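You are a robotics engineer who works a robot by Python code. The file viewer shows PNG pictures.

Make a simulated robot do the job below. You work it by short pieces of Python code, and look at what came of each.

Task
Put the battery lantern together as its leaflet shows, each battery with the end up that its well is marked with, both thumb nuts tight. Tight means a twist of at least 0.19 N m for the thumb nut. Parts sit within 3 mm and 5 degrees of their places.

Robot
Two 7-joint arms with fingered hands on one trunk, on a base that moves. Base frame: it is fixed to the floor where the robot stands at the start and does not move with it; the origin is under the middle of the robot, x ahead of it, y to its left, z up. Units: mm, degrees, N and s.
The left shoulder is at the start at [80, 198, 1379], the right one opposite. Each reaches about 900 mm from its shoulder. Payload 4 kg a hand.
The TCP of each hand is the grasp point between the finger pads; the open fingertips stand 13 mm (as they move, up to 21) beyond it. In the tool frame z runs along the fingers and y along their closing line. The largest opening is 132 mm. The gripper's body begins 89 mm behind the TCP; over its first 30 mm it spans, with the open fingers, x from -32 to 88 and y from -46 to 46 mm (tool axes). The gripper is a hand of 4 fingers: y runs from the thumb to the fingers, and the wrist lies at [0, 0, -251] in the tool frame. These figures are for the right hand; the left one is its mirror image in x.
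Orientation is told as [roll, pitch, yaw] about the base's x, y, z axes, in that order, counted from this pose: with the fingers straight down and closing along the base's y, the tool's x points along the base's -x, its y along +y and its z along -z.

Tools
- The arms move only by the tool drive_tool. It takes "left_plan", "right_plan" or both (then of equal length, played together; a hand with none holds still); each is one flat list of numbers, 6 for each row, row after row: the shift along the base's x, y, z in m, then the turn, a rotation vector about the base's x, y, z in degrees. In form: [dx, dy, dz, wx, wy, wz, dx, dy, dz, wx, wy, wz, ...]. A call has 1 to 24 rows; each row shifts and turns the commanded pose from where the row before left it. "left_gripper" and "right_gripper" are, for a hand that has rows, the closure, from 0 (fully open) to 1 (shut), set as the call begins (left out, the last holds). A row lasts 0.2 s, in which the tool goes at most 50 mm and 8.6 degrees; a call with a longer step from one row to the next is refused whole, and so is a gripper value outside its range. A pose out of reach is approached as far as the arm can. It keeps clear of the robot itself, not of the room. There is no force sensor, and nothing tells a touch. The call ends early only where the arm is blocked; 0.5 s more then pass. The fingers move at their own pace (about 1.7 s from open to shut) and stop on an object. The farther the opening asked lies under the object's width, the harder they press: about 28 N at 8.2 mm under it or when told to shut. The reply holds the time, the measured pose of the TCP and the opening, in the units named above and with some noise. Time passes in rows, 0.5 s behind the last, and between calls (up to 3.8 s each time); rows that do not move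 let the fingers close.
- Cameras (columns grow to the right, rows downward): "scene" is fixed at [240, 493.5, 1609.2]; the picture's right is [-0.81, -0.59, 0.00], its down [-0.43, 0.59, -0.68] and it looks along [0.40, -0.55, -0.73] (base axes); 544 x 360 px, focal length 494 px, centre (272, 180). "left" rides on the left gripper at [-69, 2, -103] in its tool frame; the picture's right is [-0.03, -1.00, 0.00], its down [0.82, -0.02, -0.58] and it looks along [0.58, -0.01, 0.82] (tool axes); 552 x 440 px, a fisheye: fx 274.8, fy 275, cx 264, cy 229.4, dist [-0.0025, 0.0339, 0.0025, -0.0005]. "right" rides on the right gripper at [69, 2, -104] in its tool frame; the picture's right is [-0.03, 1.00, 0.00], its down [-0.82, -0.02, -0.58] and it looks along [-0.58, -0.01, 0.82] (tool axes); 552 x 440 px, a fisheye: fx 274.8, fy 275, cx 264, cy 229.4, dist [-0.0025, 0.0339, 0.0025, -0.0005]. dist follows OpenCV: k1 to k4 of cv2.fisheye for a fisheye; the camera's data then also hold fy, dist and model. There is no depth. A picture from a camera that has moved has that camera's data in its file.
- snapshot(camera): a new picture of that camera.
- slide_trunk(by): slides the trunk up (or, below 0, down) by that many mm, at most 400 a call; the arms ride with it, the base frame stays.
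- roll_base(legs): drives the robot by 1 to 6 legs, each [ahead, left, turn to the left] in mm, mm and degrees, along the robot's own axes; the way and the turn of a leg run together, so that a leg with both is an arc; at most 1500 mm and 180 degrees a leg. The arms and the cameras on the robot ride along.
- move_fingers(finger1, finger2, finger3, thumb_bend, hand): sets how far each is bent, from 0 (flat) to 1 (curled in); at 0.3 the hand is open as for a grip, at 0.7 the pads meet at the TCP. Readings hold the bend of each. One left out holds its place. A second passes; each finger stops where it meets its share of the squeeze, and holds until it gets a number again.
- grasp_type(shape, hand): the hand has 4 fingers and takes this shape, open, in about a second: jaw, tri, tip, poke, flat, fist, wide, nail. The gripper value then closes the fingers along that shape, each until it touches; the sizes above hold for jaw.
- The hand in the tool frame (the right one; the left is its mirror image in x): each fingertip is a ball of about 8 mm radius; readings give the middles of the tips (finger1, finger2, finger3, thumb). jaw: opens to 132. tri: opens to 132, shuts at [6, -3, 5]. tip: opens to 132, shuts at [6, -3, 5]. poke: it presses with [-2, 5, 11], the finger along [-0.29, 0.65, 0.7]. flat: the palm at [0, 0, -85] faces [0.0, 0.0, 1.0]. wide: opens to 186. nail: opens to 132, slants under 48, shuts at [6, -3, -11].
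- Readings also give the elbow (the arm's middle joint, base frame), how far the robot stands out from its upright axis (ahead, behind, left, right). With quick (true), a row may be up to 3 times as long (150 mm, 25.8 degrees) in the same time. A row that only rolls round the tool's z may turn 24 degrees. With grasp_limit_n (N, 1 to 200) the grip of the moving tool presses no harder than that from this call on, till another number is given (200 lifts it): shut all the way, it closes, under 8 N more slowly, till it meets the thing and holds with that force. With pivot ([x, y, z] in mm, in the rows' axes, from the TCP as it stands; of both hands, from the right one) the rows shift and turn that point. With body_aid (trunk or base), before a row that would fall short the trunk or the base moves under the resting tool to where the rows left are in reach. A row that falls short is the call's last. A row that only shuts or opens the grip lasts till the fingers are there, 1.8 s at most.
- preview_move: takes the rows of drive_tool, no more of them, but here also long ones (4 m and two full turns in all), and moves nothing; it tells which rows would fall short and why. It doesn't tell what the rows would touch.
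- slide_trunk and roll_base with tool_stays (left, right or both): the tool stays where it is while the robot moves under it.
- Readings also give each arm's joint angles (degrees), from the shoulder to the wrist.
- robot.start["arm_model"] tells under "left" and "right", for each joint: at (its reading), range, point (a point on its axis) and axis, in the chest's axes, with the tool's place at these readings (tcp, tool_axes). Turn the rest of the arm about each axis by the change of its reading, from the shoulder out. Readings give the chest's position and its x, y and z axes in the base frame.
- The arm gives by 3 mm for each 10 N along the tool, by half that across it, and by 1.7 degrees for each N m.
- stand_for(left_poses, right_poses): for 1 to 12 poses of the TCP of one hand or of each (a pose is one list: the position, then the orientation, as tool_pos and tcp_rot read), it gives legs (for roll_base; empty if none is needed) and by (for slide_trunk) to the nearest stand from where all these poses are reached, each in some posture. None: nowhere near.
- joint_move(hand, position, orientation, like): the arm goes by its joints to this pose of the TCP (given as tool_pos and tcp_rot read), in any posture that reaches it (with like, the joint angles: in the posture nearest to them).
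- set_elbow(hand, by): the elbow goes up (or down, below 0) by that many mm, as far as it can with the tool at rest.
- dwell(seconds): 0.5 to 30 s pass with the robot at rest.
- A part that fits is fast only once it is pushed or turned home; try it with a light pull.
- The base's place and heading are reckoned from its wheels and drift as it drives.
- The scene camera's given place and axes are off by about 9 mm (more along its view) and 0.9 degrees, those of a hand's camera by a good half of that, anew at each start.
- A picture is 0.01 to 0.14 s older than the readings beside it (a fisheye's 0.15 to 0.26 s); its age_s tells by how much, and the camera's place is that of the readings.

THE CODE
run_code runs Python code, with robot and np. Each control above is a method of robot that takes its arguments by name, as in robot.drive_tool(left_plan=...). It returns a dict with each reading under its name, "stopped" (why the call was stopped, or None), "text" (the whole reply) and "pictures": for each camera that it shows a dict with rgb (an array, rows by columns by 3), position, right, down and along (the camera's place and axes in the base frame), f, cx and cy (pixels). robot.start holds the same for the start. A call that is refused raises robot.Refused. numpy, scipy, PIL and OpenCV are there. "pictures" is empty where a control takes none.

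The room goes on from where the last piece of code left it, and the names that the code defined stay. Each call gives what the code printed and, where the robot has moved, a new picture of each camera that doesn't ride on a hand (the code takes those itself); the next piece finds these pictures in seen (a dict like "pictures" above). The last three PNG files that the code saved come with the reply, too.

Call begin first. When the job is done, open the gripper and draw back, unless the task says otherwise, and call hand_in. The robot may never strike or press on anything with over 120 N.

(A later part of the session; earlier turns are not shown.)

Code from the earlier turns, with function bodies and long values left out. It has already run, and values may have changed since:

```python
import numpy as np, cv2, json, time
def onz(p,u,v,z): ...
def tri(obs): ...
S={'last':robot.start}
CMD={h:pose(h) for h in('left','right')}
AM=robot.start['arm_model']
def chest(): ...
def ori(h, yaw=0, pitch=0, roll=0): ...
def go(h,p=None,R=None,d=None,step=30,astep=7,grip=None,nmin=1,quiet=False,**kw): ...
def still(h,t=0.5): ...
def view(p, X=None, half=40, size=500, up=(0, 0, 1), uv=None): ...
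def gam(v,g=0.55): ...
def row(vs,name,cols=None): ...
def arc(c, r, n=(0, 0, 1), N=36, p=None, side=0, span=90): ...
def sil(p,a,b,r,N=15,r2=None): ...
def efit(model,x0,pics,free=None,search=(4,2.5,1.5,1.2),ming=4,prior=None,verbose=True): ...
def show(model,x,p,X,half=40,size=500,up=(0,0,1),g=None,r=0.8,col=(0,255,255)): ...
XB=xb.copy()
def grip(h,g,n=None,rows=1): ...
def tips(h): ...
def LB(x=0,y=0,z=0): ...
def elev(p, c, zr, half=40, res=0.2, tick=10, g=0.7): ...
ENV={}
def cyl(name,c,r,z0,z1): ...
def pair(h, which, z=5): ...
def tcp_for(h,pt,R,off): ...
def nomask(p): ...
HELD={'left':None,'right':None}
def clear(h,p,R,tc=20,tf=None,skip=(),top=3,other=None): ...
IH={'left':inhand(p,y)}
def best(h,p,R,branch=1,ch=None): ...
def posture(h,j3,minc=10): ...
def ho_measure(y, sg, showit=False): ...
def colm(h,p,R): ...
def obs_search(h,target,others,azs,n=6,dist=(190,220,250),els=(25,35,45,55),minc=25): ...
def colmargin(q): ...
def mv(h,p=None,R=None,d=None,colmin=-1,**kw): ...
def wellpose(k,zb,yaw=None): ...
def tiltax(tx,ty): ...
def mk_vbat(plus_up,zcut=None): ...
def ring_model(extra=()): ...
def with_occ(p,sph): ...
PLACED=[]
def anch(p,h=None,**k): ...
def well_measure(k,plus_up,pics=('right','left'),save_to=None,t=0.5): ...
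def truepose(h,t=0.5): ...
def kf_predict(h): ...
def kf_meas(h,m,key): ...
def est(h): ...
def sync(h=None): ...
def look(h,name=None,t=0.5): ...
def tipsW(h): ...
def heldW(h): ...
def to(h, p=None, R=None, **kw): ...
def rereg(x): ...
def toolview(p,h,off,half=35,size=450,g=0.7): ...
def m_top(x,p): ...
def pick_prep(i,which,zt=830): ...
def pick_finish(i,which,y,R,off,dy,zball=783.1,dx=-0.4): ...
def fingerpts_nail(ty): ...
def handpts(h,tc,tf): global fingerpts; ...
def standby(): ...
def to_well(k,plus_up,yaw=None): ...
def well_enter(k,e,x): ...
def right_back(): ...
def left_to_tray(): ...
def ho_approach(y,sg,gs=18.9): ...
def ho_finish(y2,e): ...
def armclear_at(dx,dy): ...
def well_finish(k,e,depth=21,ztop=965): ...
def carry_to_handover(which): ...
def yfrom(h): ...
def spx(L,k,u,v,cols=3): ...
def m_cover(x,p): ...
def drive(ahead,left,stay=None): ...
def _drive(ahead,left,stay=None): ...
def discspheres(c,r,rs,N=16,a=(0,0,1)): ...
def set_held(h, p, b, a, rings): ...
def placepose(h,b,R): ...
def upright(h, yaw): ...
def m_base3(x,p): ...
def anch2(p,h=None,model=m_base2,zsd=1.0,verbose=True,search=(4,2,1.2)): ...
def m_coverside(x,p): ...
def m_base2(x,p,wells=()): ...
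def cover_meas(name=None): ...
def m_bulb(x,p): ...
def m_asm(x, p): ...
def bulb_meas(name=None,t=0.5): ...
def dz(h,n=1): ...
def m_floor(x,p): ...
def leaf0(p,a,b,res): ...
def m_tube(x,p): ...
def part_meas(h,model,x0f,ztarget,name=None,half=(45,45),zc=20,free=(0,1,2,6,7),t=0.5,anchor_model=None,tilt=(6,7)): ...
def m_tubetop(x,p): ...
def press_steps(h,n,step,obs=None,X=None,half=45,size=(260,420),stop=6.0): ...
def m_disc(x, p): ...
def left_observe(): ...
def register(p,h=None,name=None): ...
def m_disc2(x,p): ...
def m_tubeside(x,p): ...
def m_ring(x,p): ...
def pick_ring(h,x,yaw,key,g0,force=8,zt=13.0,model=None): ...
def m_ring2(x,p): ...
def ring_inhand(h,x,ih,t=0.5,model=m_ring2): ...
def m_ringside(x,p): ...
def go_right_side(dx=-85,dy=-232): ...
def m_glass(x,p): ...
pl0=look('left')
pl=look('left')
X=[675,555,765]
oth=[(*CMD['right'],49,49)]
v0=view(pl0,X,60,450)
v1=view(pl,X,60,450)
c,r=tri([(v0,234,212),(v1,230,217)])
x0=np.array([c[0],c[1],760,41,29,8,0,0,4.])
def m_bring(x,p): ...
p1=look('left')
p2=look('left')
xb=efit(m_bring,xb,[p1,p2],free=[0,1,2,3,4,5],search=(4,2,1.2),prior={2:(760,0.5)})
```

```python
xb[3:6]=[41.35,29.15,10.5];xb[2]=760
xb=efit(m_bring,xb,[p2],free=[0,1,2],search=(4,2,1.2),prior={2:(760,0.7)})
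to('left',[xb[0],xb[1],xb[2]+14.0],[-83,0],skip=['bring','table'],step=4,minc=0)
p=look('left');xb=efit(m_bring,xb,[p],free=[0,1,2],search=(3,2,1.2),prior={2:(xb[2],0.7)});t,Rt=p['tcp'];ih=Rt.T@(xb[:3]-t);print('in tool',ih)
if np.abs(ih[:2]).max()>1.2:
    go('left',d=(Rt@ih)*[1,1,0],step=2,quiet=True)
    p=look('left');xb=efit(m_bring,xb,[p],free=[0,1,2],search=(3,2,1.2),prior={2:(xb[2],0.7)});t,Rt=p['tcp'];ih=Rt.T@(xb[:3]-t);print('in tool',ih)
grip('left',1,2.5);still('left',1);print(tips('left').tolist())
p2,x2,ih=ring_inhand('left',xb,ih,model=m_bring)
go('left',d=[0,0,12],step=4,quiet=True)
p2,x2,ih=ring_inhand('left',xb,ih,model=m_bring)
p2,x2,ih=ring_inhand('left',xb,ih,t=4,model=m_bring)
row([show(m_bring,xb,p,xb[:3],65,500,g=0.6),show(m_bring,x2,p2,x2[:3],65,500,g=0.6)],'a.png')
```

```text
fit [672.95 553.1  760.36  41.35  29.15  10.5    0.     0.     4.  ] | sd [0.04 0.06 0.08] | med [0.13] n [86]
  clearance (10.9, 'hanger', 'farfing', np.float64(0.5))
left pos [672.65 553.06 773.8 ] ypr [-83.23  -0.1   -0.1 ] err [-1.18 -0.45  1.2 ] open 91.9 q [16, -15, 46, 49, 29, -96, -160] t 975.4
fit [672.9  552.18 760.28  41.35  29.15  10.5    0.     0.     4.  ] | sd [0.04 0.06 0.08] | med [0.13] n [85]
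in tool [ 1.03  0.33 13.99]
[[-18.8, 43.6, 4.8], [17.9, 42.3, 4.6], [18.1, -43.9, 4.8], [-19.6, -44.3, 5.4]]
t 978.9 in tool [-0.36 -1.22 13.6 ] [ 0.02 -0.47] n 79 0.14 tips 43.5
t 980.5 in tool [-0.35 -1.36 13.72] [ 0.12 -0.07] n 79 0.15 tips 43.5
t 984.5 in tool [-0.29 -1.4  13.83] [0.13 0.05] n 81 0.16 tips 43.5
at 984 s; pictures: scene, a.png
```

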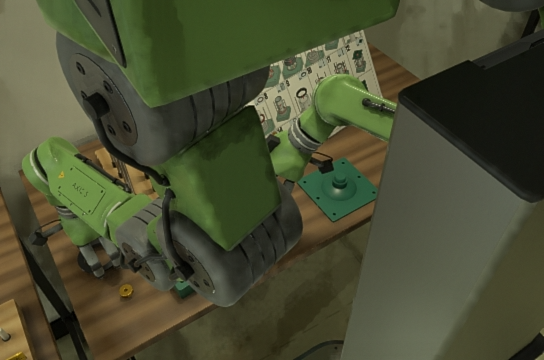

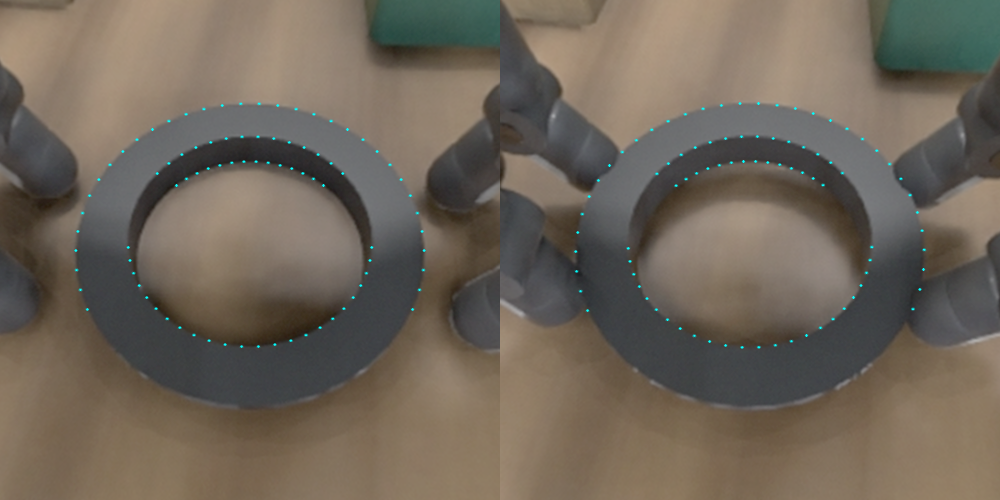

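```python
set_held('left',p2,x2[:3],[0,0,1],[(8.5,39.3,2),(2,31,2)])
del ENV['bring']
mv('left',d=[0,0,185],step=20,quiet=True,minc=2)
RC=ori('left',XB[3]-90)
to('left',placepose('left',LB(0,0,158),RC),RC,step=20)
p2,x2,ih=ring_inhand('left',xb,IH['left'][0],model=m_bring)
to('left',placepose('left',LB(0,0,132),RC),RC,step=10,minc=2)
mv('right',[522,315,888],[50,40])
IH['left']=(ih,IH['left'][1])
e,xk,ep=part_meas('left',m_bring,xb,119.3,'a.png',half=(60,60),zc=0)
```

```text
Traceback (most recent call last):
  File "code170", line 5, in <module>
    to('left',placepose('left',LB(0,0,158),RC),RC,step=20)
    ~~^^^^^^^^^^^^^^^^^^^^^^^^^^^^^^^^^^^^^^^^^^^^^^^^^^^^
  File "code75", line 33, in to
    return mv(h,p-KF[h]['off'],Rc,**kw)
  File "code72", line 12, in mv
    if len(q) and colmargin(q).min()<colmin: raise RuntimeError('column %s at %.2f'%(q[colmargin(q).argmin()].round(),s))
                                             ^^^^^^^^^^^^^^^^^^^^^^^^^^^^^^^^^^^^^^^^^^^^^^^^^^^^^^^^^^^^^^^^^^^^^^^^^^^^
RuntimeError: column [   9.  -47.   93.   55.   45. -127. -137.] at 0.33
at 987 s; pictures: scene
```

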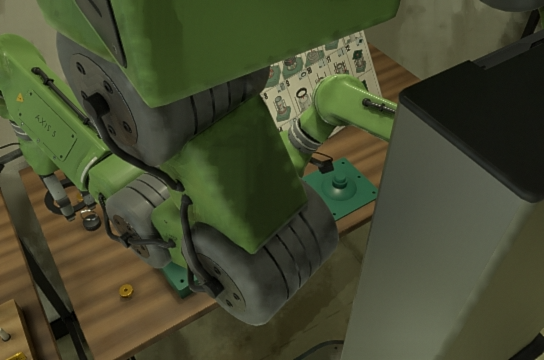

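```python
print(CMD['left'][0],chest()[0])
for yaw in(-100,-83,-65,-45,-23,0,30,67,97):
    print(yaw,[ (lambda r:(round(float(r[0])),round(float(r[1]))))(colm('left',np.array(pp,float),ori('left',yaw))) for pp in([673,553,970],[673,500,970],[640,500,970],[673,440,970],[620,440,970],[640,393,970],[586,393,970],[586,393,950],[586,393,925])])
```

```text
[673.83 553.51 969.6 ] [ 241.79  247.54 1398.6 ]
-100 [(20, 28), (23, 15), (20, 20), (23, -1), (20, -2), (20, -12), (19, -20), (21, -16), (25, -9)]
-83 [(23, 28), (23, 15), (20, 20), (23, -1), (20, -2), (20, -12), (19, -20), (21, -16), (25, -9)]
-65 [(23, 28), (23, 15), (20, 20), (23, -1), (20, -2), (20, -12), (18, -20), (21, -16), (25, -9)]
-45 [(23, 28), (23, 15), (20, 20), (23, -1), (20, -2), (20, -12), (18, -20), (21, -16), (25, -9)]
-23 [(23, 28), (23, 15), (20, 20), (23, -1), (20, -2), (20, -12), (18, -20), (21, -16), (25, -9)]
0 [(23, 28), (23, 15), (20, 20), (23, -1), (20, -2), (20, -12), (18, -20), (21, -16), (25, -9)]
30 [(23, 28), (23, 15), (20, 20), (23, -1), (20, -2), (20, -12), (18, -20), (21, -16), (25, -9)]
67 [(23, 28), (23, 15), (20, 20), (23, -1), (20, -2), (20, -12), (19, -20), (21, -16), (26, -9)]
97 [(23, 28), (23, 15), (20, 20), (23, -1), (20, -2), (20, -12), (19, -20), (21, -16), (26, -9)]
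at 987 s; pictures: none, as the robot has not moved
```

```python
mv('left',[700,500,969],step=20,quiet=True)
mv('left',[680,430,969],step=20,quiet=True)
to('left',placepose('left',LB(0,0,158),RC),RC,step=20)
p2,x2,ih=ring_inhand('left',xb,IH['left'][0],model=m_bring)
to('left',placepose('left',LB(0,0,132),RC),RC,step=10,minc=2)
mv('right',[522,315,888],[50,40])
IH['left']=(ih,IH['left'][1])
e,xk,ep=part_meas('left',m_bring,xb,119.3,'a.png',half=(60,60),zc=0)
```

```text
left pos [585.32 391.8  967.6 ] ypr [-83.23  -0.1   -0.2 ] err [-0.65 -2.19  0.71] open 71.5 q [-11, -57, 85, 78, 49, -133, -112] t 990.8
t 991.3 in tool [-0.48 -1.41 13.91] [0.04 0.22] n 82 0.17 tips 43.5
  clearance (11.2, 'L_glass', 'held', np.float64(1.0))
left pos [583.24 394.64 942.6 ] ypr [-83.23   0.2    0.2 ] err [-1.94  0.09  1.37] open 71.5 q [-11, -55, 78, 79, 46, -128, -116] t 992.4
right pos [521.92 314.21 889.9 ] ypr [50.27 40.   -0.3 ] err [-0.08 -0.79  1.9 ] open 80.6 q [-55, -58, 49, 96, 9, -55, -67] t 993.6
pred [ 0.01  2.12 12.38] fit [-0.    2.3  12.85] [-0.17 -0.27] n [80, 22] bias [-0.38 -1.06 -0.31] [-1.18 -2.44 -1.1 ] read-cmd [-0.99 -0.4   0.47]
at 994 s; pictures: scene, a.png
```

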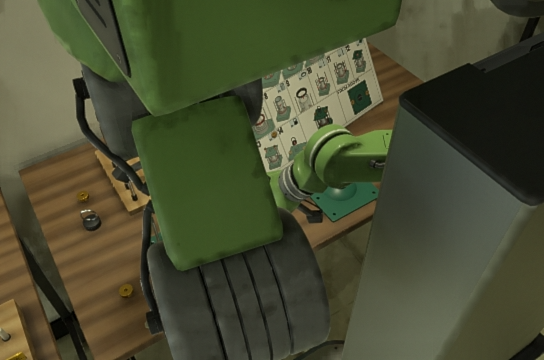

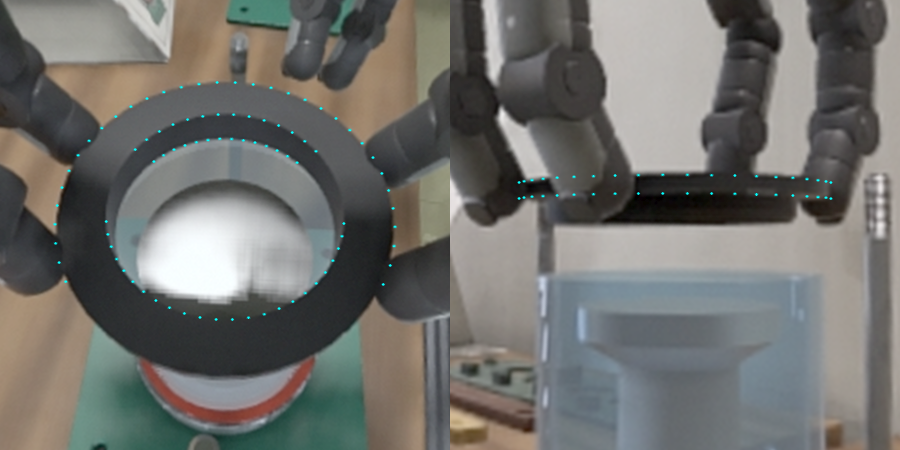

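```python
def m_bring(x,p):
    b=np.array(x[:3]);ro,ri,H=x[3:6];a=tiltax(x[6],x[7]);tf=x[8]
    if p['cam']==S['holder']:
        return [arc(b+a*H,ro,a,34,p,-1,120),arc(b+a*H,ri,a,24,p,1,80),arc(b+a*H,ri,a,14,p,-1,55),arc(b,ri,a,14,p,-1,45)]
    return [arc(b,33,a,20,p,1,70),arc(b+a*H,ro,a,20,p,1,70)]+sil(p,b+a*1,b+a*4.5,33,4)
mv('left',d=[0,-2.6,-9],step=3,minc=0)
e,xk,ep=part_meas('left',m_bring,xb,119.3,'a.png',half=(60,50),zc=0)
S['holder']='x'
def m_gtop(x,p):
    b=np.array(x[:3]);a=np.array([0,0,1.]);return sil(p,b+a*40,b+a*82,37.72,12)+[arc(b+a*84.7,37.72,a,16,p,1,70)]
xx=efit(m_gtop,np.r_[LB(0,0,34)],[S['qb']],free=[0,1,2],prior={0:(XB[0],0.5),1:(XB[1],0.5)});print(xx-LB(0,0,34))
S['holder']='left'
row([elev(S['qb'],LB(),(895,945),half=60,res=0.12)],'b.png')
```

```text
clearance (2.2, 'L_glass', 'held', np.float64(1.0))
left pos [583.86 392.52 933.2 ] ypr [-83.23   0.1    0.2 ] err [-1.32  0.57  0.97] open 71.5 q [-11, -55, 79, 78, 45, -127, -116] t 995.3
pred [ 0.87 -0.52  3.14] fit [ 0.85 -0.13  3.69] [-0.17  0.13] n [73, 29] bias [-1.21 -0.41  0.18] [-1.53 -2.76 -1.03] read-cmd [-1.28  0.48  0.97]
fit [590.1  397.2  830.53] | sd [0.36 0.42 0.1 ] | med [0.2] n [34]
[4.3  3.7  0.03]
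at 996 s; pictures: scene, a.png, b.png
```

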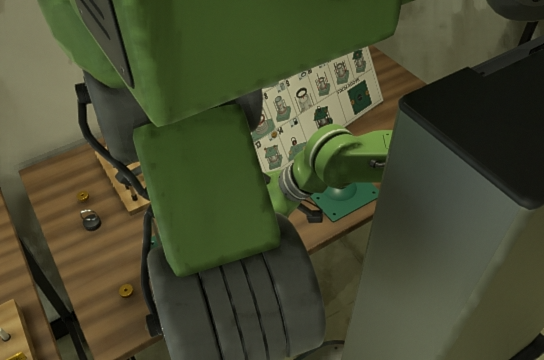

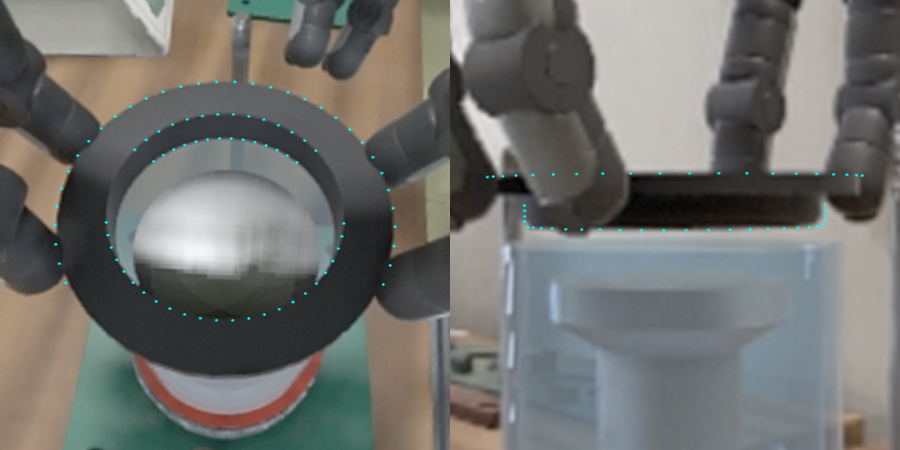

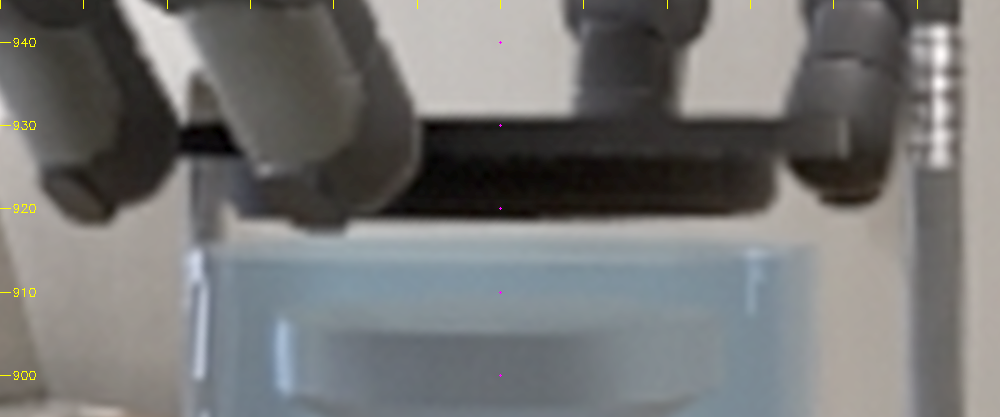

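```python
go('left',d=[-0.1,-0.5,-1.5],step=2,quiet=True)
ims=press_steps('left',5,1.8,X=LB(0,0,120),half=55,size=(440,200),stop=2.5)
row(ims,'b.png',cols=3)
e,xk,ep=part_meas('left',m_bring,xb,119.3,'a.png',half=(60,50),zc=0)
```

```text
0 cmd z 928.9 give -0.0 tips z [4.8 4.6 4.8 5.4]
1 cmd z 927.1 give -0.9 tips z [4.8 4.6 4.8 5.4]
2 cmd z 925.3 give -0.4 tips z [4.8 4.6 4.8 5.4]
3 cmd z 923.5 give 1.0 tips z [4.8 4.6 4.8 5.4]
4 cmd z 921.7 give -0.3 tips z [4.8 4.6 4.8 5.4]
pred [ 0.03 -1.26 -7.05] fit [-0.02 -0.99 -6.36] [-0.2  -0.58] n [81, 23] bias [-0.65 -0.35 -0.2 ] [-1.48 -2.68 -1.12] read-cmd [-1.9  -1.02  0.47]
at 1004 s; pictures: scene, b.png, a.png
```

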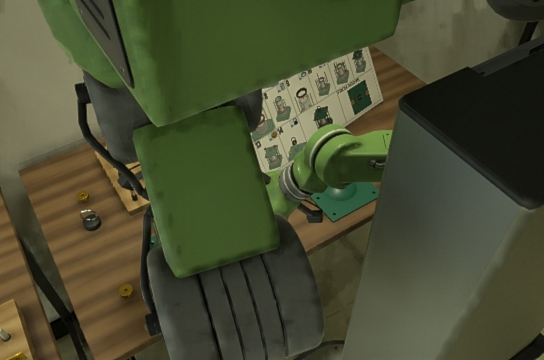

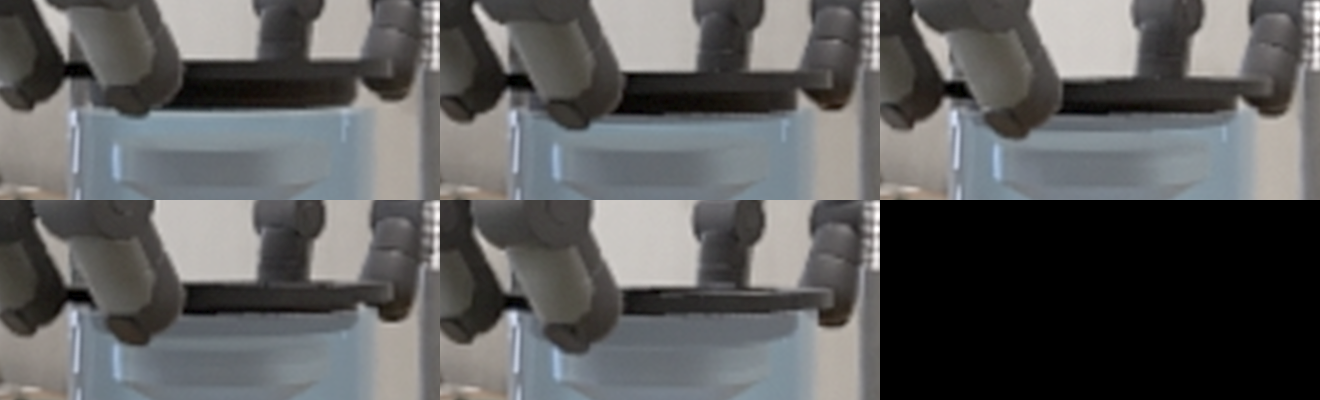

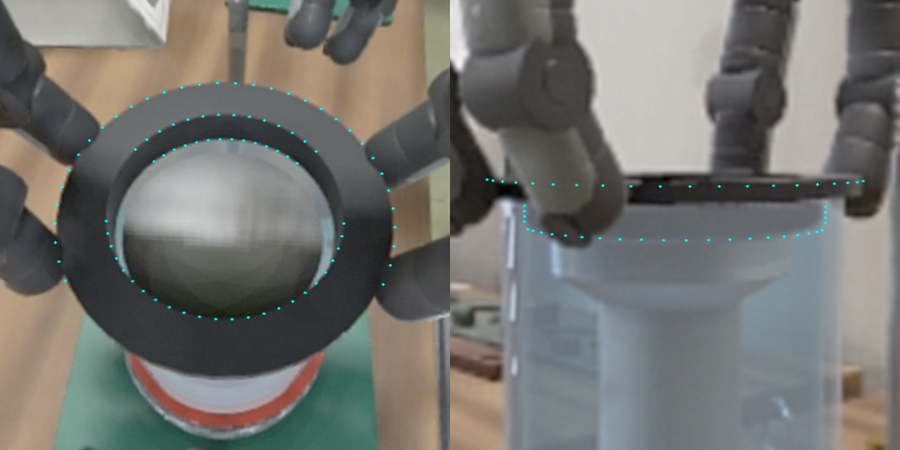

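```python
go('left',d=[0,0,-1.0],step=1,quiet=True);still('left')
grip('left',0.33);still('left');HELD['left']=None
cyl('L_bring',XB,41.4,914,920.5)
mv('left',d=[0,0,45],step=10,skip=['L_bring','L_glass'],minc=1)
pr=anch2(look('right'),'left');pl=anch2(look('left',t=0),'left')
x0=xb.copy();x0[:3]=LB(0,0,113)
xk=efit(m_bring,x0,[pl,pr],free=[0,1,2,6,7],search=(3,2,1.2));print(xk[:3]-LB())
row([elev(pr,LB(),(890,950),half=65,res=0.13)],'b.png')
row([show(m_bring,xk,pl,LB(0,0,118),80,500,g=0.7),show(m_bring,xk,pr,LB(0,0,80),80,500,g=0.7)],'a.png')
```

```text
left pos [584.28 391.18 967.3 ] ypr [-83.23   0.2    0.3 ] err [-0.8  -0.27  1.57] open 84.4 q [-12, -57, 84, 79, 49, -133, -112] t 1011.4
right bias [-1.45 -2.74 -1.05] n 89 med 0.26
left bias [-1.39 -0.44 -0.68] n 82 med 0.34
fit [586.22 392.33 908.49  41.35  29.15  10.5    0.71   0.33   4.  ] | sd [0.05 0.08 0.13 0.19 0.21] | med [0.13, 0.25] n [76, 42]
[  0.42  -1.17 111.99]
at 1012 s; pictures: scene, b.png, a.png
```

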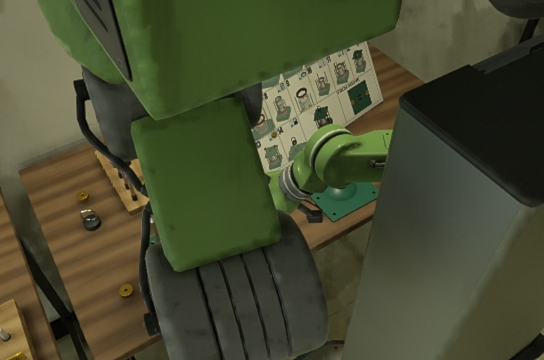

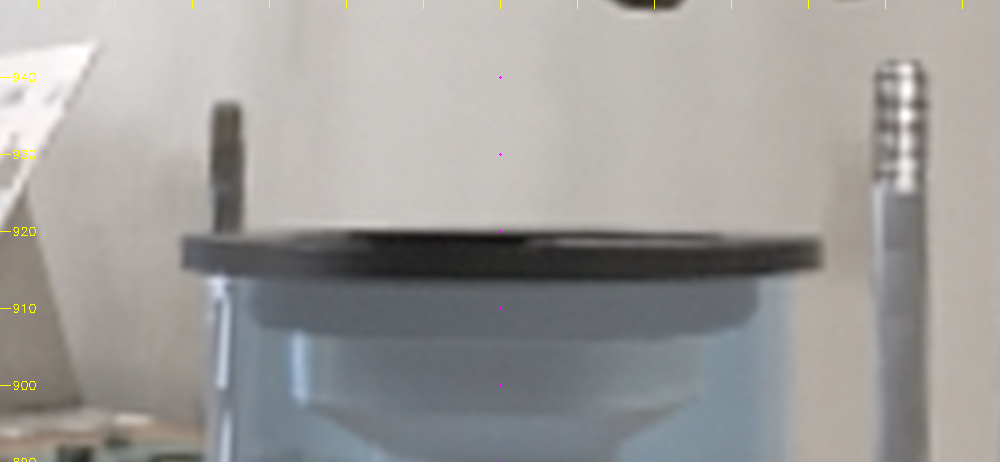

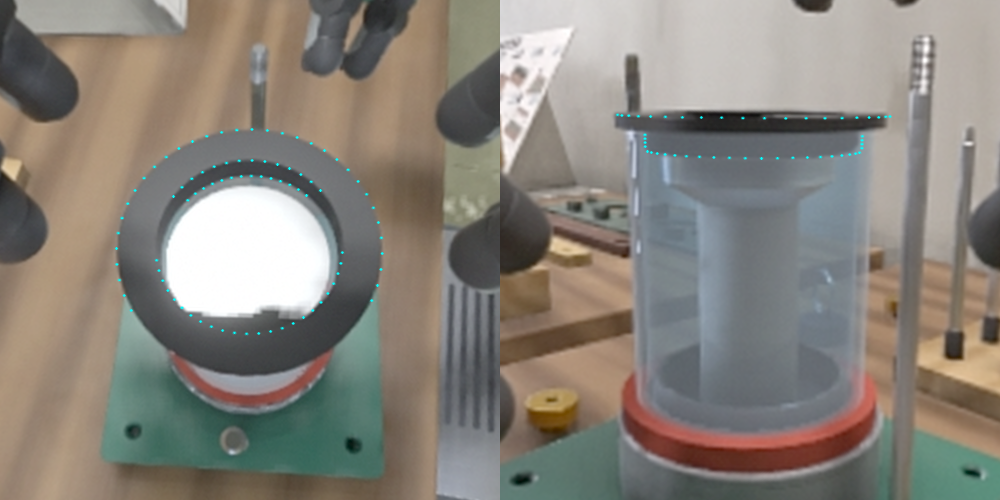

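```python
cyl('L_bring',XB,41.4,914,919.5);cyl('L_glass',XB,37.9,829,915)
print(np.array(AM['left']['range']).tolist())
print(len(PLACED),[a.shape for a in PLACED])
for yaw in(0,45,90):
    for k in range(4):
        c=ENV['rod%d'%k][1];R=ori('left',yaw)
        print(yaw,k,[best('left',tcp_for('left',[*c,z],R,pair('left','cam')),R,-1) for z in(888,945)])
for nm,(a,b),yaws in(('FL',(55,55),(7,97)),('FR',(55,-55),(7,-83)),('NL',(-55,55),(97,142,187)),('NR',(-55,-55),(-83,-128,187))):
    for yaw in yaws:
        R=ori('left',yaw);pp=tcp_for('left',LB(a,b,115),R,pair('left','cam'))
        print(nm,yaw,[(lambda r:(r[0],r[1],None if r[2] is None else r[2].round().tolist()))(colm('left',pp+[0,0,dz_],R)) for dz_ in(0,35)],clear('left',pp,R,tc=16,tf=16,top=2))
```

```text
[[-107.0, 107.0], [-66.0, 124.0], [-26.0, 95.0], [2.0, 147.0], [-164.0, 164.0], [-164.0, 164.0], [-172.0, 172.0]]
4 [(97, 4), (7, 4), (32, 4), (30, 4)]
0 0 [(25.0, [-1, 3, 57, 31, 36, -112, -53]), (25.0, [-1, 1, 68, 29, 41, -121, -48])]
0 1 [(25.0, [-1, 17, 44, 28, 35, -109, -54]), (25.0, [-1, 15, 52, 31, 41, -121, -48])]
0 2 [(25.0, [-1, 34, 23, 30, 34, -106, -56]), (25.0, [-1, 30, 35, 31, 40, -118, -50])]
0 3 [(-99, None), (25.0, [-1, 50, 9, 33, 36, -112, -53])]
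45 0 [(25.0, [0, 1, 59, 31, 36, -112, -9]), (25.0, [0, 1, 60, 40, 45, -127, -1])]
45 1 [(25.0, [0, 15, 46, 28, 35, -109, -11]), (25.0, [0, 13, 54, 30, 41, -121, -4])]
45 2 [(25.0, [0, 31, 28, 29, 34, -106, -12]), (25.0, [0, 28, 38, 30, 40, -118, -6])]
45 3 [(21.3, [0, 56, 0, 23, 29, -95, -17]), (25.0, [0, 46, 16, 30, 36, -112, -9])]
90 0 [(25.0, [1, 2, 47, 49, 41, -121, 40]), (25.0, [1, 0, 53, 52, 50, -134, 48])]
90 1 [(25.0, [1, 11, 48, 33, 36, -112, 35]), (25.0, [1, 9, 59, 30, 41, -121, 40])]
90 2 [(25.0, [1, 26, 31, 32, 35, -109, 34]), (25.0, [1, 23, 45, 28, 40, -118, 38])]
90 3 [(25.0, [1, 48, 4, 34, 32, -103, 31]), (25.0, [1, 40, 23, 31, 38, -115, 37])]
FL 7 [(np.float64(30.2), np.float64(2.7), [1.0, -37.0, 72.0, 66.0, 45.0, -127.0, -40.0]), (np.float64(22.7), np.float64(2.8), [1.0, -33.0, 68.0, 75.0, 55.0, -141.0, -30.0])] [(11.6, 'L_bring', 'camfing'), (16.5, 'L_glass', 'camfing')]
FL 97 [(np.float64(30.2), np.float64(9.8), [4.0, -38.0, 67.0, 74.0, 47.0, -130.0, 49.0]), (np.float64(22.7), np.float64(9.8), [4.0, -38.0, 69.0, 78.0, 55.0, -141.0, 57.0])] [(5.0, 'tieL', 'camfing'), (11.5, 'L_bring', 'camfing')]
FR 7 [(np.float64(30.5), np.float64(-0.9), [-16.0, -29.0, 70.0, 61.0, 45.0, -127.0, -22.0]), (np.float64(23.9), np.float64(-9.7), [-16.0, -29.0, 71.0, 65.0, 52.0, -137.0, -15.0])] [(11.5, 'L_bring', 'camfing'), (16.4, 'L_glass', 'camfing')]
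FR -83 [(np.float64(30.2), np.float64(-3.9), [-20.0, -32.0, 71.0, 62.0, 45.0, -127.0, -108.0]), (np.float64(22.9), np.float64(-14.2), [-20.0, -31.0, 72.0, 67.0, 52.0, -137.0, -101.0])] [(5.0, 'tieR', 'camfing'), (11.6, 'L_bring', 'camfing')]
NL 97 [(np.float64(22.6), np.float64(8.2), [3.0, -64.0, 68.0, 95.0, 43.0, -124.0, 47.0]), (np.float64(13.9), np.float64(8.2), [3.0, -64.0, 70.0, 100.0, 50.0, -134.0, 53.0])] [(5.0, 'tieL', 'camfing'), (11.6, 'L_bring', 'camfing')]
NL 142 [(np.float64(22.1), np.float64(3.5), [1.0, -65.0, 65.0, 99.0, 43.0, -124.0, 93.0]), (np.float64(13.9), np.float64(3.6), [1.0, -65.0, 67.0, 104.0, 50.0, -134.0, 100.0])] [(24.7, 'tieL', 'camfing'), (29.9, 'L_bring', 'camfing')]
NL 187 [(np.float64(17.9), np.float64(-2.7), [-3.0, -65.0, 64.0, 100.0, 43.0, -124.0, 142.0]), (np.float64(11.9), np.float64(-5.1), [-3.0, -66.0, 66.0, 105.0, 50.0, -134.0, 149.0])] [(11.5, 'L_bring', 'camfing'), (16.4, 'L_glass', 'camfing')]
NR -83 [(np.float64(23.9), np.float64(-22.3), [-31.0, -53.0, 71.0, 84.0, 45.0, -127.0, -97.0]), (np.float64(18.5), np.float64(-48.6), [-31.0, -50.0, 68.0, 92.0, 55.0, -141.0, -87.0])] [(5.0, 'tieR', 'camfing'), (11.5, 'L_bring', 'camfing')]
NR -128 [(np.float64(22.7), np.float64(-23.9), [-32.0, -55.0, 69.0, 87.0, 45.0, -127.0, -141.0]), (np.float64(18.0), np.float64(-52.3), [-32.0, -55.0, 71.0, 92.0, 52.0, -137.0, -134.0])] [(24.5, 'tieR', 'camfing'), (29.9, 'L_bring', 'camfing')]
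NR 187 [(np.float64(5.5), np.float64(-5.1), [-30.0, -60.0, 73.0, 87.0, 43.0, -124.0, 170.0]), (np.float64(5.5), np.float64(-51.7), [-30.0, -46.0, 54.0, 106.0, 62.0, -150.0, -171.0])] [(11.6, 'L_bring', 'camfing'), (16.5, 'L_glass', 'camfing')]
at 1012 s; pictures: none, as the robot has not moved
```

```python
def vcyl(c,r,z0,z1,rs):
    return np.vstack([discspheres(np.array([c[0],c[1],z]),r-rs,rs,16) for z in np.arange(z0+rs,z1-rs+0.1,rs*1.4)])
PLACED.append(vcyl(XB,38,829,916,9));PLACED.append(discspheres(LB(0,0,120),38.5,3,40))
mv('right',[560,245,900],[65,35],quiet=True)
mv('left',[640,400,985],[-20,0],quiet=True)
drive(0,22)
pl=look('left');register(pl,'left','a.png');print(chest()[0])
mv('left',[740,440,985],[0,0],quiet=True)
pl0=look('left')
mv('left',[800,470,985],[-30,10],quiet=True)
pl=look('left')
row([gam(view(pl0,[840,420,840],110,600),0.7),gam(view(pl,[840,420,840],110,600),0.7)],'b.png')
```

```text
chest [ 241.49  269.34 1392.3 ] []
seen [583.66 392.09 796.5    7.37] score 40
[ 243.2   272.49 1392.3 ]
at 1023 s; pictures: scene, a.png, b.png
```

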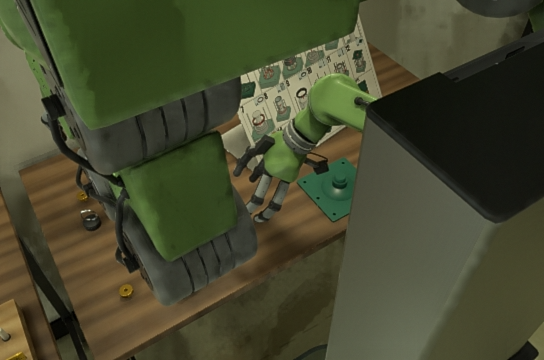

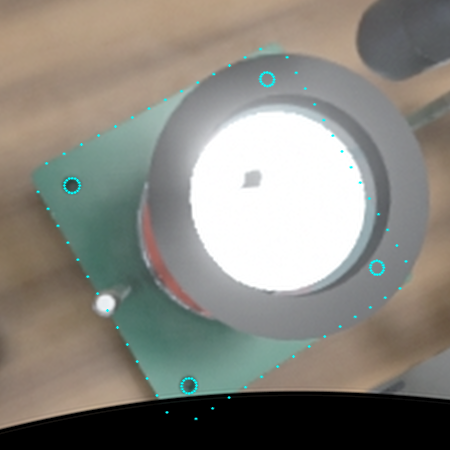

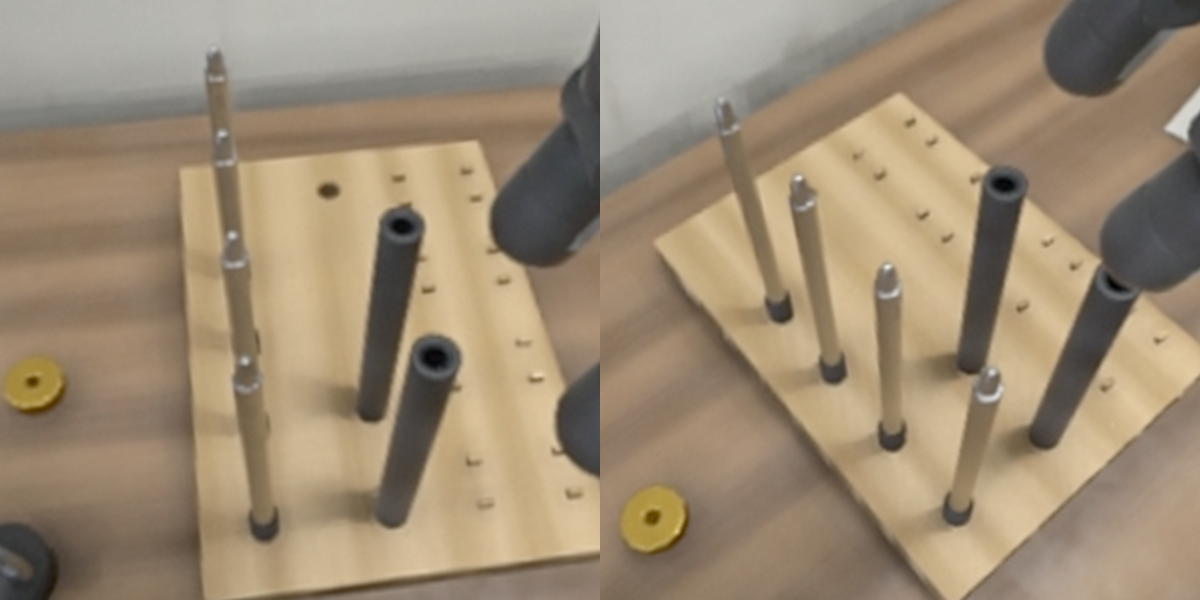

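```python
def m_rod(x,p):
    b=np.array(x[:3]);rb,rf,L=x[3:6];a=tiltax(x[6],x[7]);hf=x[8]
    d=p['position']-b;el=np.arctan2(d@a,np.linalg.norm(d-a*(d@a)))
    out=sil(p,b+a*(hf+8),b+a*(L-3),rb,16)+sil(p,b+a*1.5,b+a*(hf-1.5),rf,5)+[arc(b,rf,a,9,p,1,65)]
    return out
def m_rodtop(x,p):
    b=np.array(x[:3]);rb,rf,L=x[3:6];a=tiltax(x[6],x[7])
    return m_rod(x,p)+[arc(b+a*L,rb,a,7,p,1,60)]
v0=view(pl0,[840,420,840],110,600);v1=view(pl,[840,420,840],110,600)
tops=[((247,361),(389,372)),((233,236),(287,268)),((223,133),(197,180)),((214,51),(123,102))]
feet=[((264,529),(357,515)),None,None,None]
for a,b in tops: print(tri([(v0,*a),(v1,*b)]))
print(tri([(v0,264,529),(v1,357,515)]), tri([(v0,436,357),(v1,516,280)]),tri([(v0,402,225),(v1,405,184)]))
XR=[]
for k,(a,b) in enumerate(tops):
    c,_=tri([(v0,*a),(v1,*b)]);f=onz(v1,*[(357,515),(292,440),(233,374),(179,313)][k],776)
    x0=np.array([f[0],f[1],775,4,5.3,123,np.degrees((c[0]-f[0])/133),np.degrees((c[1]-f[1])/133),14]);print(x0)
    XR.append(x0)
x=efit(m_rodtop,XR[0],[pl0,pl],free=[0,1,2,3,4,5,6,7],search=(3,2,1.2))
row([show(m_rodtop,x,pl0,x[:3]+[0,0,75],50,600,g=0.7),show(m_rodtop,x,pl,x[:3]+[0,0,75],50,600,g=0.7)],'a.png')
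```

```text
(array([780.04, 440.07, 904.17]), [0.11996157724703597, 0.11996157724706064])
(array([819.39, 441.09, 905.99]), [0.027348741091699626, 0.027348741091792018])
(array([860.54, 441.77, 905.27]), [0.41690895873064554, 0.4169089587305985])
(array([899.29, 442.37, 906.25]), [0.11951563265003605, 0.11951563265007145])
(array([777.78, 440.92, 774.53]), [0.1705772016518808, 0.17057720165198154]) (array([780.67, 389.57, 895.55]), [0.2176207895517207, 0.2176207895516903]) (array([825.01, 390.93, 897.33]), [0.015115519804516387, 0.015115519804488296])
[777.43 441.35 775.     4.     5.3  123.     1.12  -0.55  14.  ]
[818.1  441.89 775.     4.     5.3  123.     0.56  -0.35  14.  ]
[858.29 443.04 775.     4.     5.3  123.     0.97  -0.55  14.  ]
[899.09 444.02 775.     4.     5.3  123.     0.09  -0.71  14.  ]
fit [778.7  440.61 774.91   3.82   5.71 124.98   0.09   0.12  14.  ] | sd [0.12 0.09 0.74 0.05 0.08 0.89 0.09 0.08] | med [0.12, 0.07] n [57, 58]
at 1023 s; pictures: a.png
```

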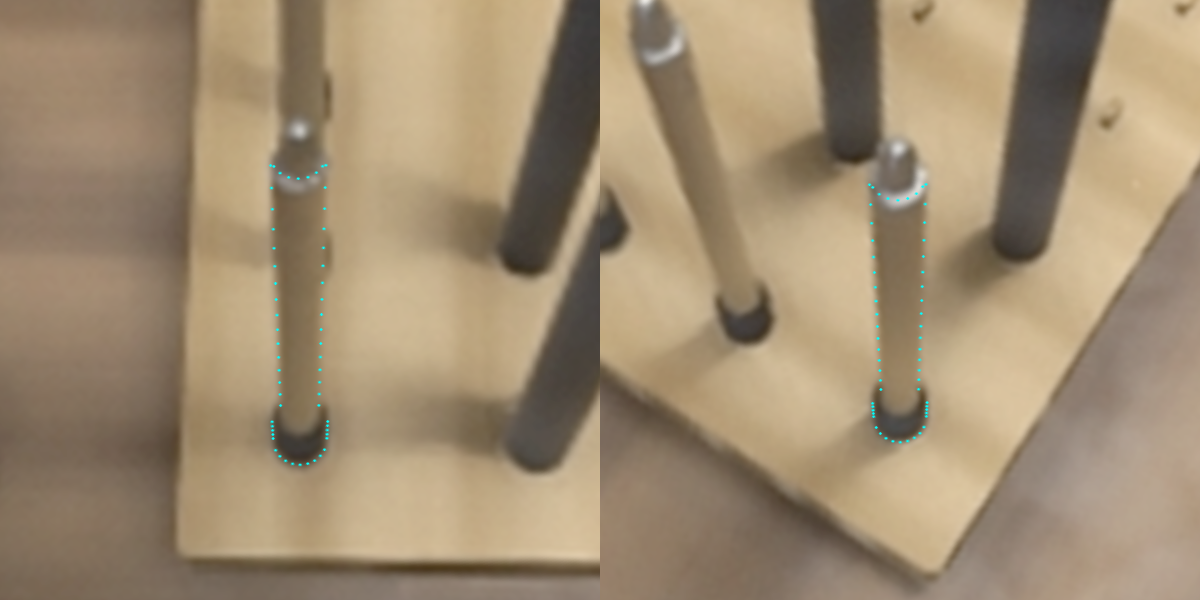

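```python
RP=[(779,440.5),(819,441.3),(859.5,442),(899,442.7)]
for k in range(4): cyl('rod%d'%k,RP[k],4.5,773,909)
cyl('slv0',(780,390),6.5,773,899);cyl('slv1',(825,391),6.5,773,899)
def m_rod(x,p):
    b=np.array(x[:3]);rb,rf,L=x[3:6];a=tiltax(x[6],x[7]);hf=x[8]
    return sil(p,b+a*(hf+10),b+a*(L-3),rb,18)+sil(p,b+a*1.5,b+a*(hf-1.5),rf,5)+[arc(b,rf,a,9,p,1,65)]
def m_rodtop(x,p):
    b=np.array(x[:3]);rb,rf,L=x[3:6];a=tiltax(x[6],x[7])
    return m_rod(x,p)+[arc(b+a*L,rb,a,7,p,1,60)]
def rod_at(x,z):
    a=tiltax(x[6],x[7]);return x[:3]+a*(z-x[2])/a[2]
def rod_approach(k,yaw,zg=889):
    key='rod%d'%k;R=ori('left',yaw);off=pair('left','cam')
    x=np.array([*RP[k],775,3.9,5.6,122.5,0,0,14.]);ps=[]
    grip('left',0.86)
    for z in(950,918,zg):
        to('left',tcp_for('left',[*rod_at(x,zg)[:2],z],R,off),R,skip=[key] if z<930 else [],step=20 if z>930 else 8,quiet=True,minc=2)
        p=look('left');ps.append(p)
        x=efit(m_rodtop,x,[nomask(p)],free=[0,1,6,7],search=(3,2,1.2),prior={6:(0,0.3),7:(0,0.3)},verbose=False)
        t,Rt=p['tcp'];d=Rt.T@(rod_at(x,zg)-t)-off;print(z,x[[0,1,6,7]],'rod-pair (tool)',d[:2],'n',S['fit']['obs'][0][3].sum())
    row([show(m_rodtop,x,ps[0],rod_at(x,850),45,450,g=0.7),show(m_rodtop,x,ps[1],rod_at(x,860),45,450,g=0.7),show(m_rodtop,x,p,rod_at(x,860),35,450,g=0.7)],'a.png')
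    return x,p
mv('left',[860,450,975],[45,0],quiet=True)
xr,p=rod_approach(3,45)
print(tips('left'))
```

```text
950 [899.32 441.13   0.21   0.53] rod-pair (tool) [-1.25 -0.62] n 59
918 [899.63 441.59   0.2    0.33] rod-pair (tool) [0.92 1.81] n 56
889 [899.05 442.08   0.31   0.45] rod-pair (tool) [ 1.24 -0.64] n 54
[[-17.6  17.4   5.6]
 [ 17.8  17.5   5.1]
 [ 18.2 -16.7   5. ]
 [-18.8 -17.1   5.5]]
at 1033 s; pictures: scene, a.png
```

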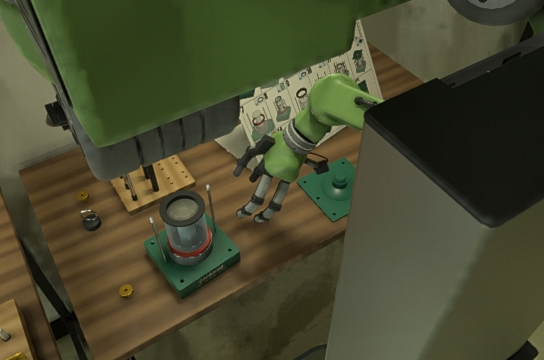

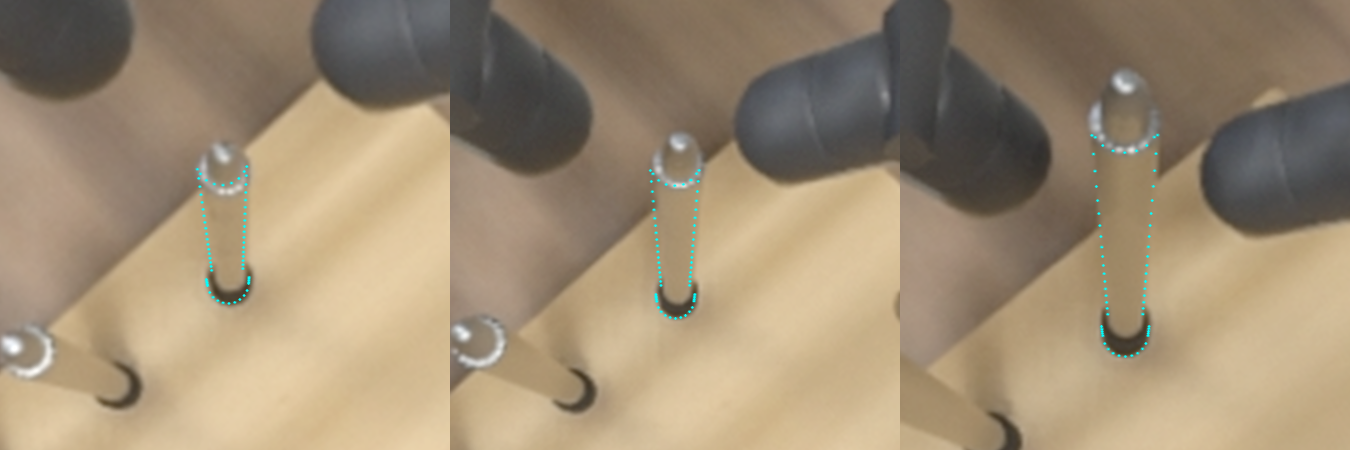

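```python
def rod_fit_hand(h,x,ihb,iha,t=0.5,model=None,free=(0,1,6,7)):
    # rod in the hand: height along the tool is taken as known
    model=model or m_rodtop
    p=look(h,t=t);t_,R=p['tcp'];x0=x.copy();x0[:3]=t_+R@ihb;x0[6:8]=np.degrees((R@iha)[:2])
    x1=efit(model,x0,[nomask(p)],free=list(free),search=(4,2.5,1.5,1.2),prior={6:(x0[6],3),7:(x0[7],3)},verbose=False)
    b=R.T@(x1[:3]-t_);a=R.T@tiltax(x1[6],x1[7]);g=b+a*(5-b[2])/a[2]
    print('t',S['last']['time_s'],'foot',b,'tilt',x1[6:8],'at tips',g[:2],'n',S['fit']['obs'][0][3].sum(),'tips',tips(h).round(1).tolist())
    return p,x1,b,a
t,Rt=p['tcp'];d=Rt.T@(rod_at(xr,889)-t)-pair('left','cam')
go('left',d=(Rt@d)*[1,1,0],step=2,quiet=True)
p=look('left');xr=efit(m_rodtop,xr,[nomask(p)],free=[0,1,6,7],search=(3,2,1.2),prior={6:(0,0.3),7:(0,0.3)},verbose=False)
t,Rt=p['tcp'];print(Rt.T@(rod_at(xr,889)-t)-pair('left','cam'))
ihb=Rt.T@(xr[:3]-t);iha=Rt.T@tiltax(xr[6],xr[7])
grip('left',1,5)
p1,x1,b,a=rod_fit_hand('left',xr,ihb,iha)
go('left',d=[0,0,8],step=2,quiet=True)
p2,x2,b,a=rod_fit_hand('left',xr,b,a)
row([show(m_rodtop,x1,p1,rod_at(x1,860),35,500,g=0.7),show(m_rodtop,x2,p2,rod_at(x2,868),35,500,g=0.7)],'a.png')
```

```text
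[-0.19 -0.61 -0.07]
t 1036.0 foot [-19.09   0.24 118.93] tilt [0.16 0.04] at tips [-19.21   0.21] n 52 tips [[-18.3, 10.1, 6.0], [18.5, 5.8, 5.1], [17.8, -7.4, 4.4], [-19.4, -9.6, 6.4]]
t 1037.5 foot [-19.33   0.27 118.93] tilt [0.26 0.12] at tips [-19.2    0.27] n 52 tips [[-18.3, 10.1, 6.0], [18.5, 5.8, 5.1], [17.8, -7.4, 4.4], [-19.4, -9.6, 6.4]]
at 1038 s; pictures: scene, a.png
```

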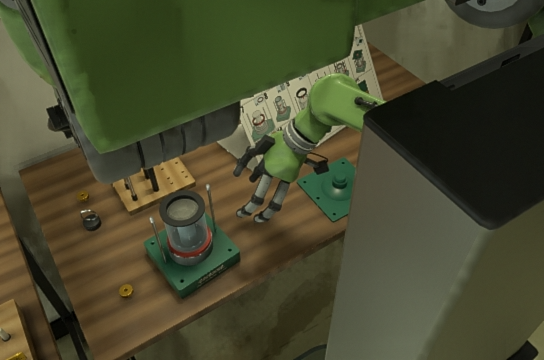

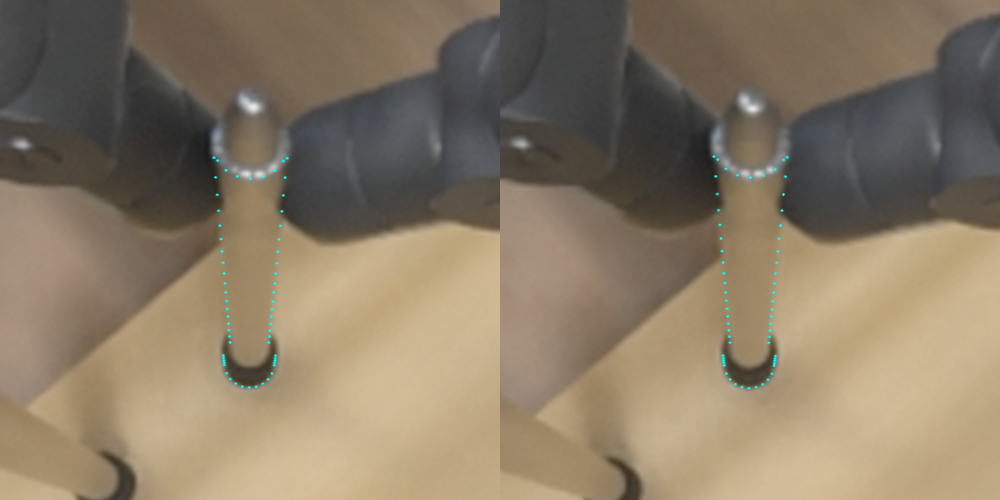

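```python
go('left',d=[0,0,14],step=3,quiet=True)
p2,x2,b,a=rod_fit_hand('left',xr,b,a)
go('left',d=[0,0,25],step=8,quiet=True)
p2,x2,b,a=rod_fit_hand('left',xr,b,a,t=3)
IH['left']=(b,a)
def rod_held(h,b,a,r=4,rf=5.7,L=133,pin=12):
    IH[h]=(b,a);HELD[h]=np.array([[*(b+a*s),3.2] for s in np.arange(-pin+3,0,3)]+[[*(b+a*s),rf] for s in (3,7,11)]+[[*(b+a*s),r] for s in np.arange(16,L,4)])
rod_held('left',b,a);del ENV['rod3']
pr=look('right')
row([show(m_rodtop,x2,p2,rod_at(x2,x2[2]+90),35,500,g=0.7),gam(view(pr,x2[:3]+[0,0,40],80,500),0.7)],'a.png')
for nm,(a_,b_),yaw in(('NL',(-55,55),142),('FL',(55,55),52),('FR',(55,-55),-38),('NR',(-55,-55),-128)):
    R=ori('left',yaw);pp=placepose('left',LB(a_,b_,0),R);print(nm)
    res=obs_search('right',LB(a_,b_,8),[(pp,R,10,8)],azs=range(20,131,15),n=6,dist=(160,190,220,250),els=(20,28,36),minc=20)
```

```text
t 1039.5 foot [-19.26  -2.17 118.94] tilt [ 1.33 -0.55] at tips [-18.55   0.27] n 55 tips [[-18.3, 10.1, 6.0], [18.5, 5.8, 5.1], [17.8, -7.4, 4.4], [-19.4, -9.6, 6.4]]
t 1043.7 foot [-19.27  -2.33 118.94] tilt [ 1.37 -0.68] at tips [-18.51   0.35] n 51 tips [[-18.3, 10.1, 6.0], [18.5, 5.8, 5.1], [17.8, -7.4, 4.4], [-19.4, -9.6, 6.4]]
NL
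([461.0, 417.0, 824.0], [20, 35], 190, 20, np.float64(17.8), np.float64(-38.8), (29.5, 'base', 'farfing'), (156.7, 'left', 'arm'))
([467.0, 420.0, 848.0], [20, 47], 190, 20, np.float64(11.6), np.float64(-42.4), (40.6, 'L_glass', 'farfing'), (182.5, 'left', 'arm'))
([475.0, 406.0, 848.0], [35, 47], 190, 20, np.float64(17.7), np.float64(-74.5), (21.7, 'L_glass', 'farfing'), (195.5, 'left', 'arm'))
([477.0, 407.0, 873.0], [35, 59], 190, 20, np.float64(11.1), np.float64(-81.5), (22.1, 'L_glass', 'farfing'), (218.9, 'L_bring', 'arm'))
([474.0, 422.0, 856.0], [20, 39], 190, 28, np.float64(17.7), np.float64(-39.5), (22.5, 'left:farfing', 'block'), (138.9, 'left', 'arm'))
([479.0, 424.0, 880.0], [20, 51], 190, 28, np.float64(11.7), np.float64(-36.8), (29.4, 'L_glass', 'farfing'), (166.9, 'left', 'arm'))
FL
FR
([636.0, 278.0, 824.0], [80, 35], 190, 20, np.float64(38.2), np.float64(-8.2), (26.7, 'left:farfing', 'block'), (133.9, 'leaflet', 'arm'))
([637.0, 285.0, 848.0], [80, 47], 190, 20, np.float64(31.2), np.float64(-4.5), (22.6, 'tieR', 'farfing'), (138.6, 'leaflet', 'arm'))
([638.0, 287.0, 873.0], [80, 59], 190, 20, np.float64(22.4), np.float64(0.3), (22.9, 'tieR', 'farfing'), (134.9, 'plateknob', 'arm'))
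([654.0, 278.0, 824.0], [95, 35], 190, 20, np.float64(31.6), np.float64(-1.1), (24.0, 'left:farfing', 'block'), (87.3, 'leaflet', 'arm'))
([653.0, 285.0, 848.0], [95, 47], 190, 20, np.float64(27.2), np.float64(-0.6), (33.0, 'tieR', 'farfing'), (84.8, 'leaflet', 'arm'))
([653.0, 287.0, 873.0], [95, 59], 190, 20, np.float64(22.9), np.float64(0.8), (33.4, 'tieR', 'farfing'), (78.8, 'leaflet', 'arm'))
NR
([509.0, 321.0, 862.0], [20, 59], 160, 20, np.float64(11.9), np.float64(-95.7), (33.0, 'left:farfing', 'block'), (224.7, 'L_bring', 'arm'))
([511.0, 313.0, 838.0], [35, 47], 160, 20, np.float64(23.9), np.float64(-108.2), (26.6, 'left:farfing', 'body'), (207.7, 'L_bring', 'arm'))
([513.0, 314.0, 862.0], [35, 59], 160, 20, np.float64(24.1), np.float64(-109.4), (32.1, 'left:farfing', 'farfing'), (217.8, 'table', 'arm'))
([517.0, 306.0, 838.0], [50, 47], 160, 20, np.float64(19.8), np.float64(-61.3), (28.3, 'left:farfing', 'farfing'), (205.3, 'tieR', 'arm'))
([519.0, 308.0, 862.0], [50, 59], 160, 20, np.float64(23.1), np.float64(-64.8), (32.2, 'left:farfing', 'farfing'), (197.2, 'table', 'arm'))
([525.0, 302.0, 838.0], [65, 47], 160, 20, np.float64(23.7), np.float64(-49.6), (27.5, 'left:farfing', 'block'), (179.7, 'plateknob', 'arm'))
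at 1044 s; pictures: scene, a.png
```

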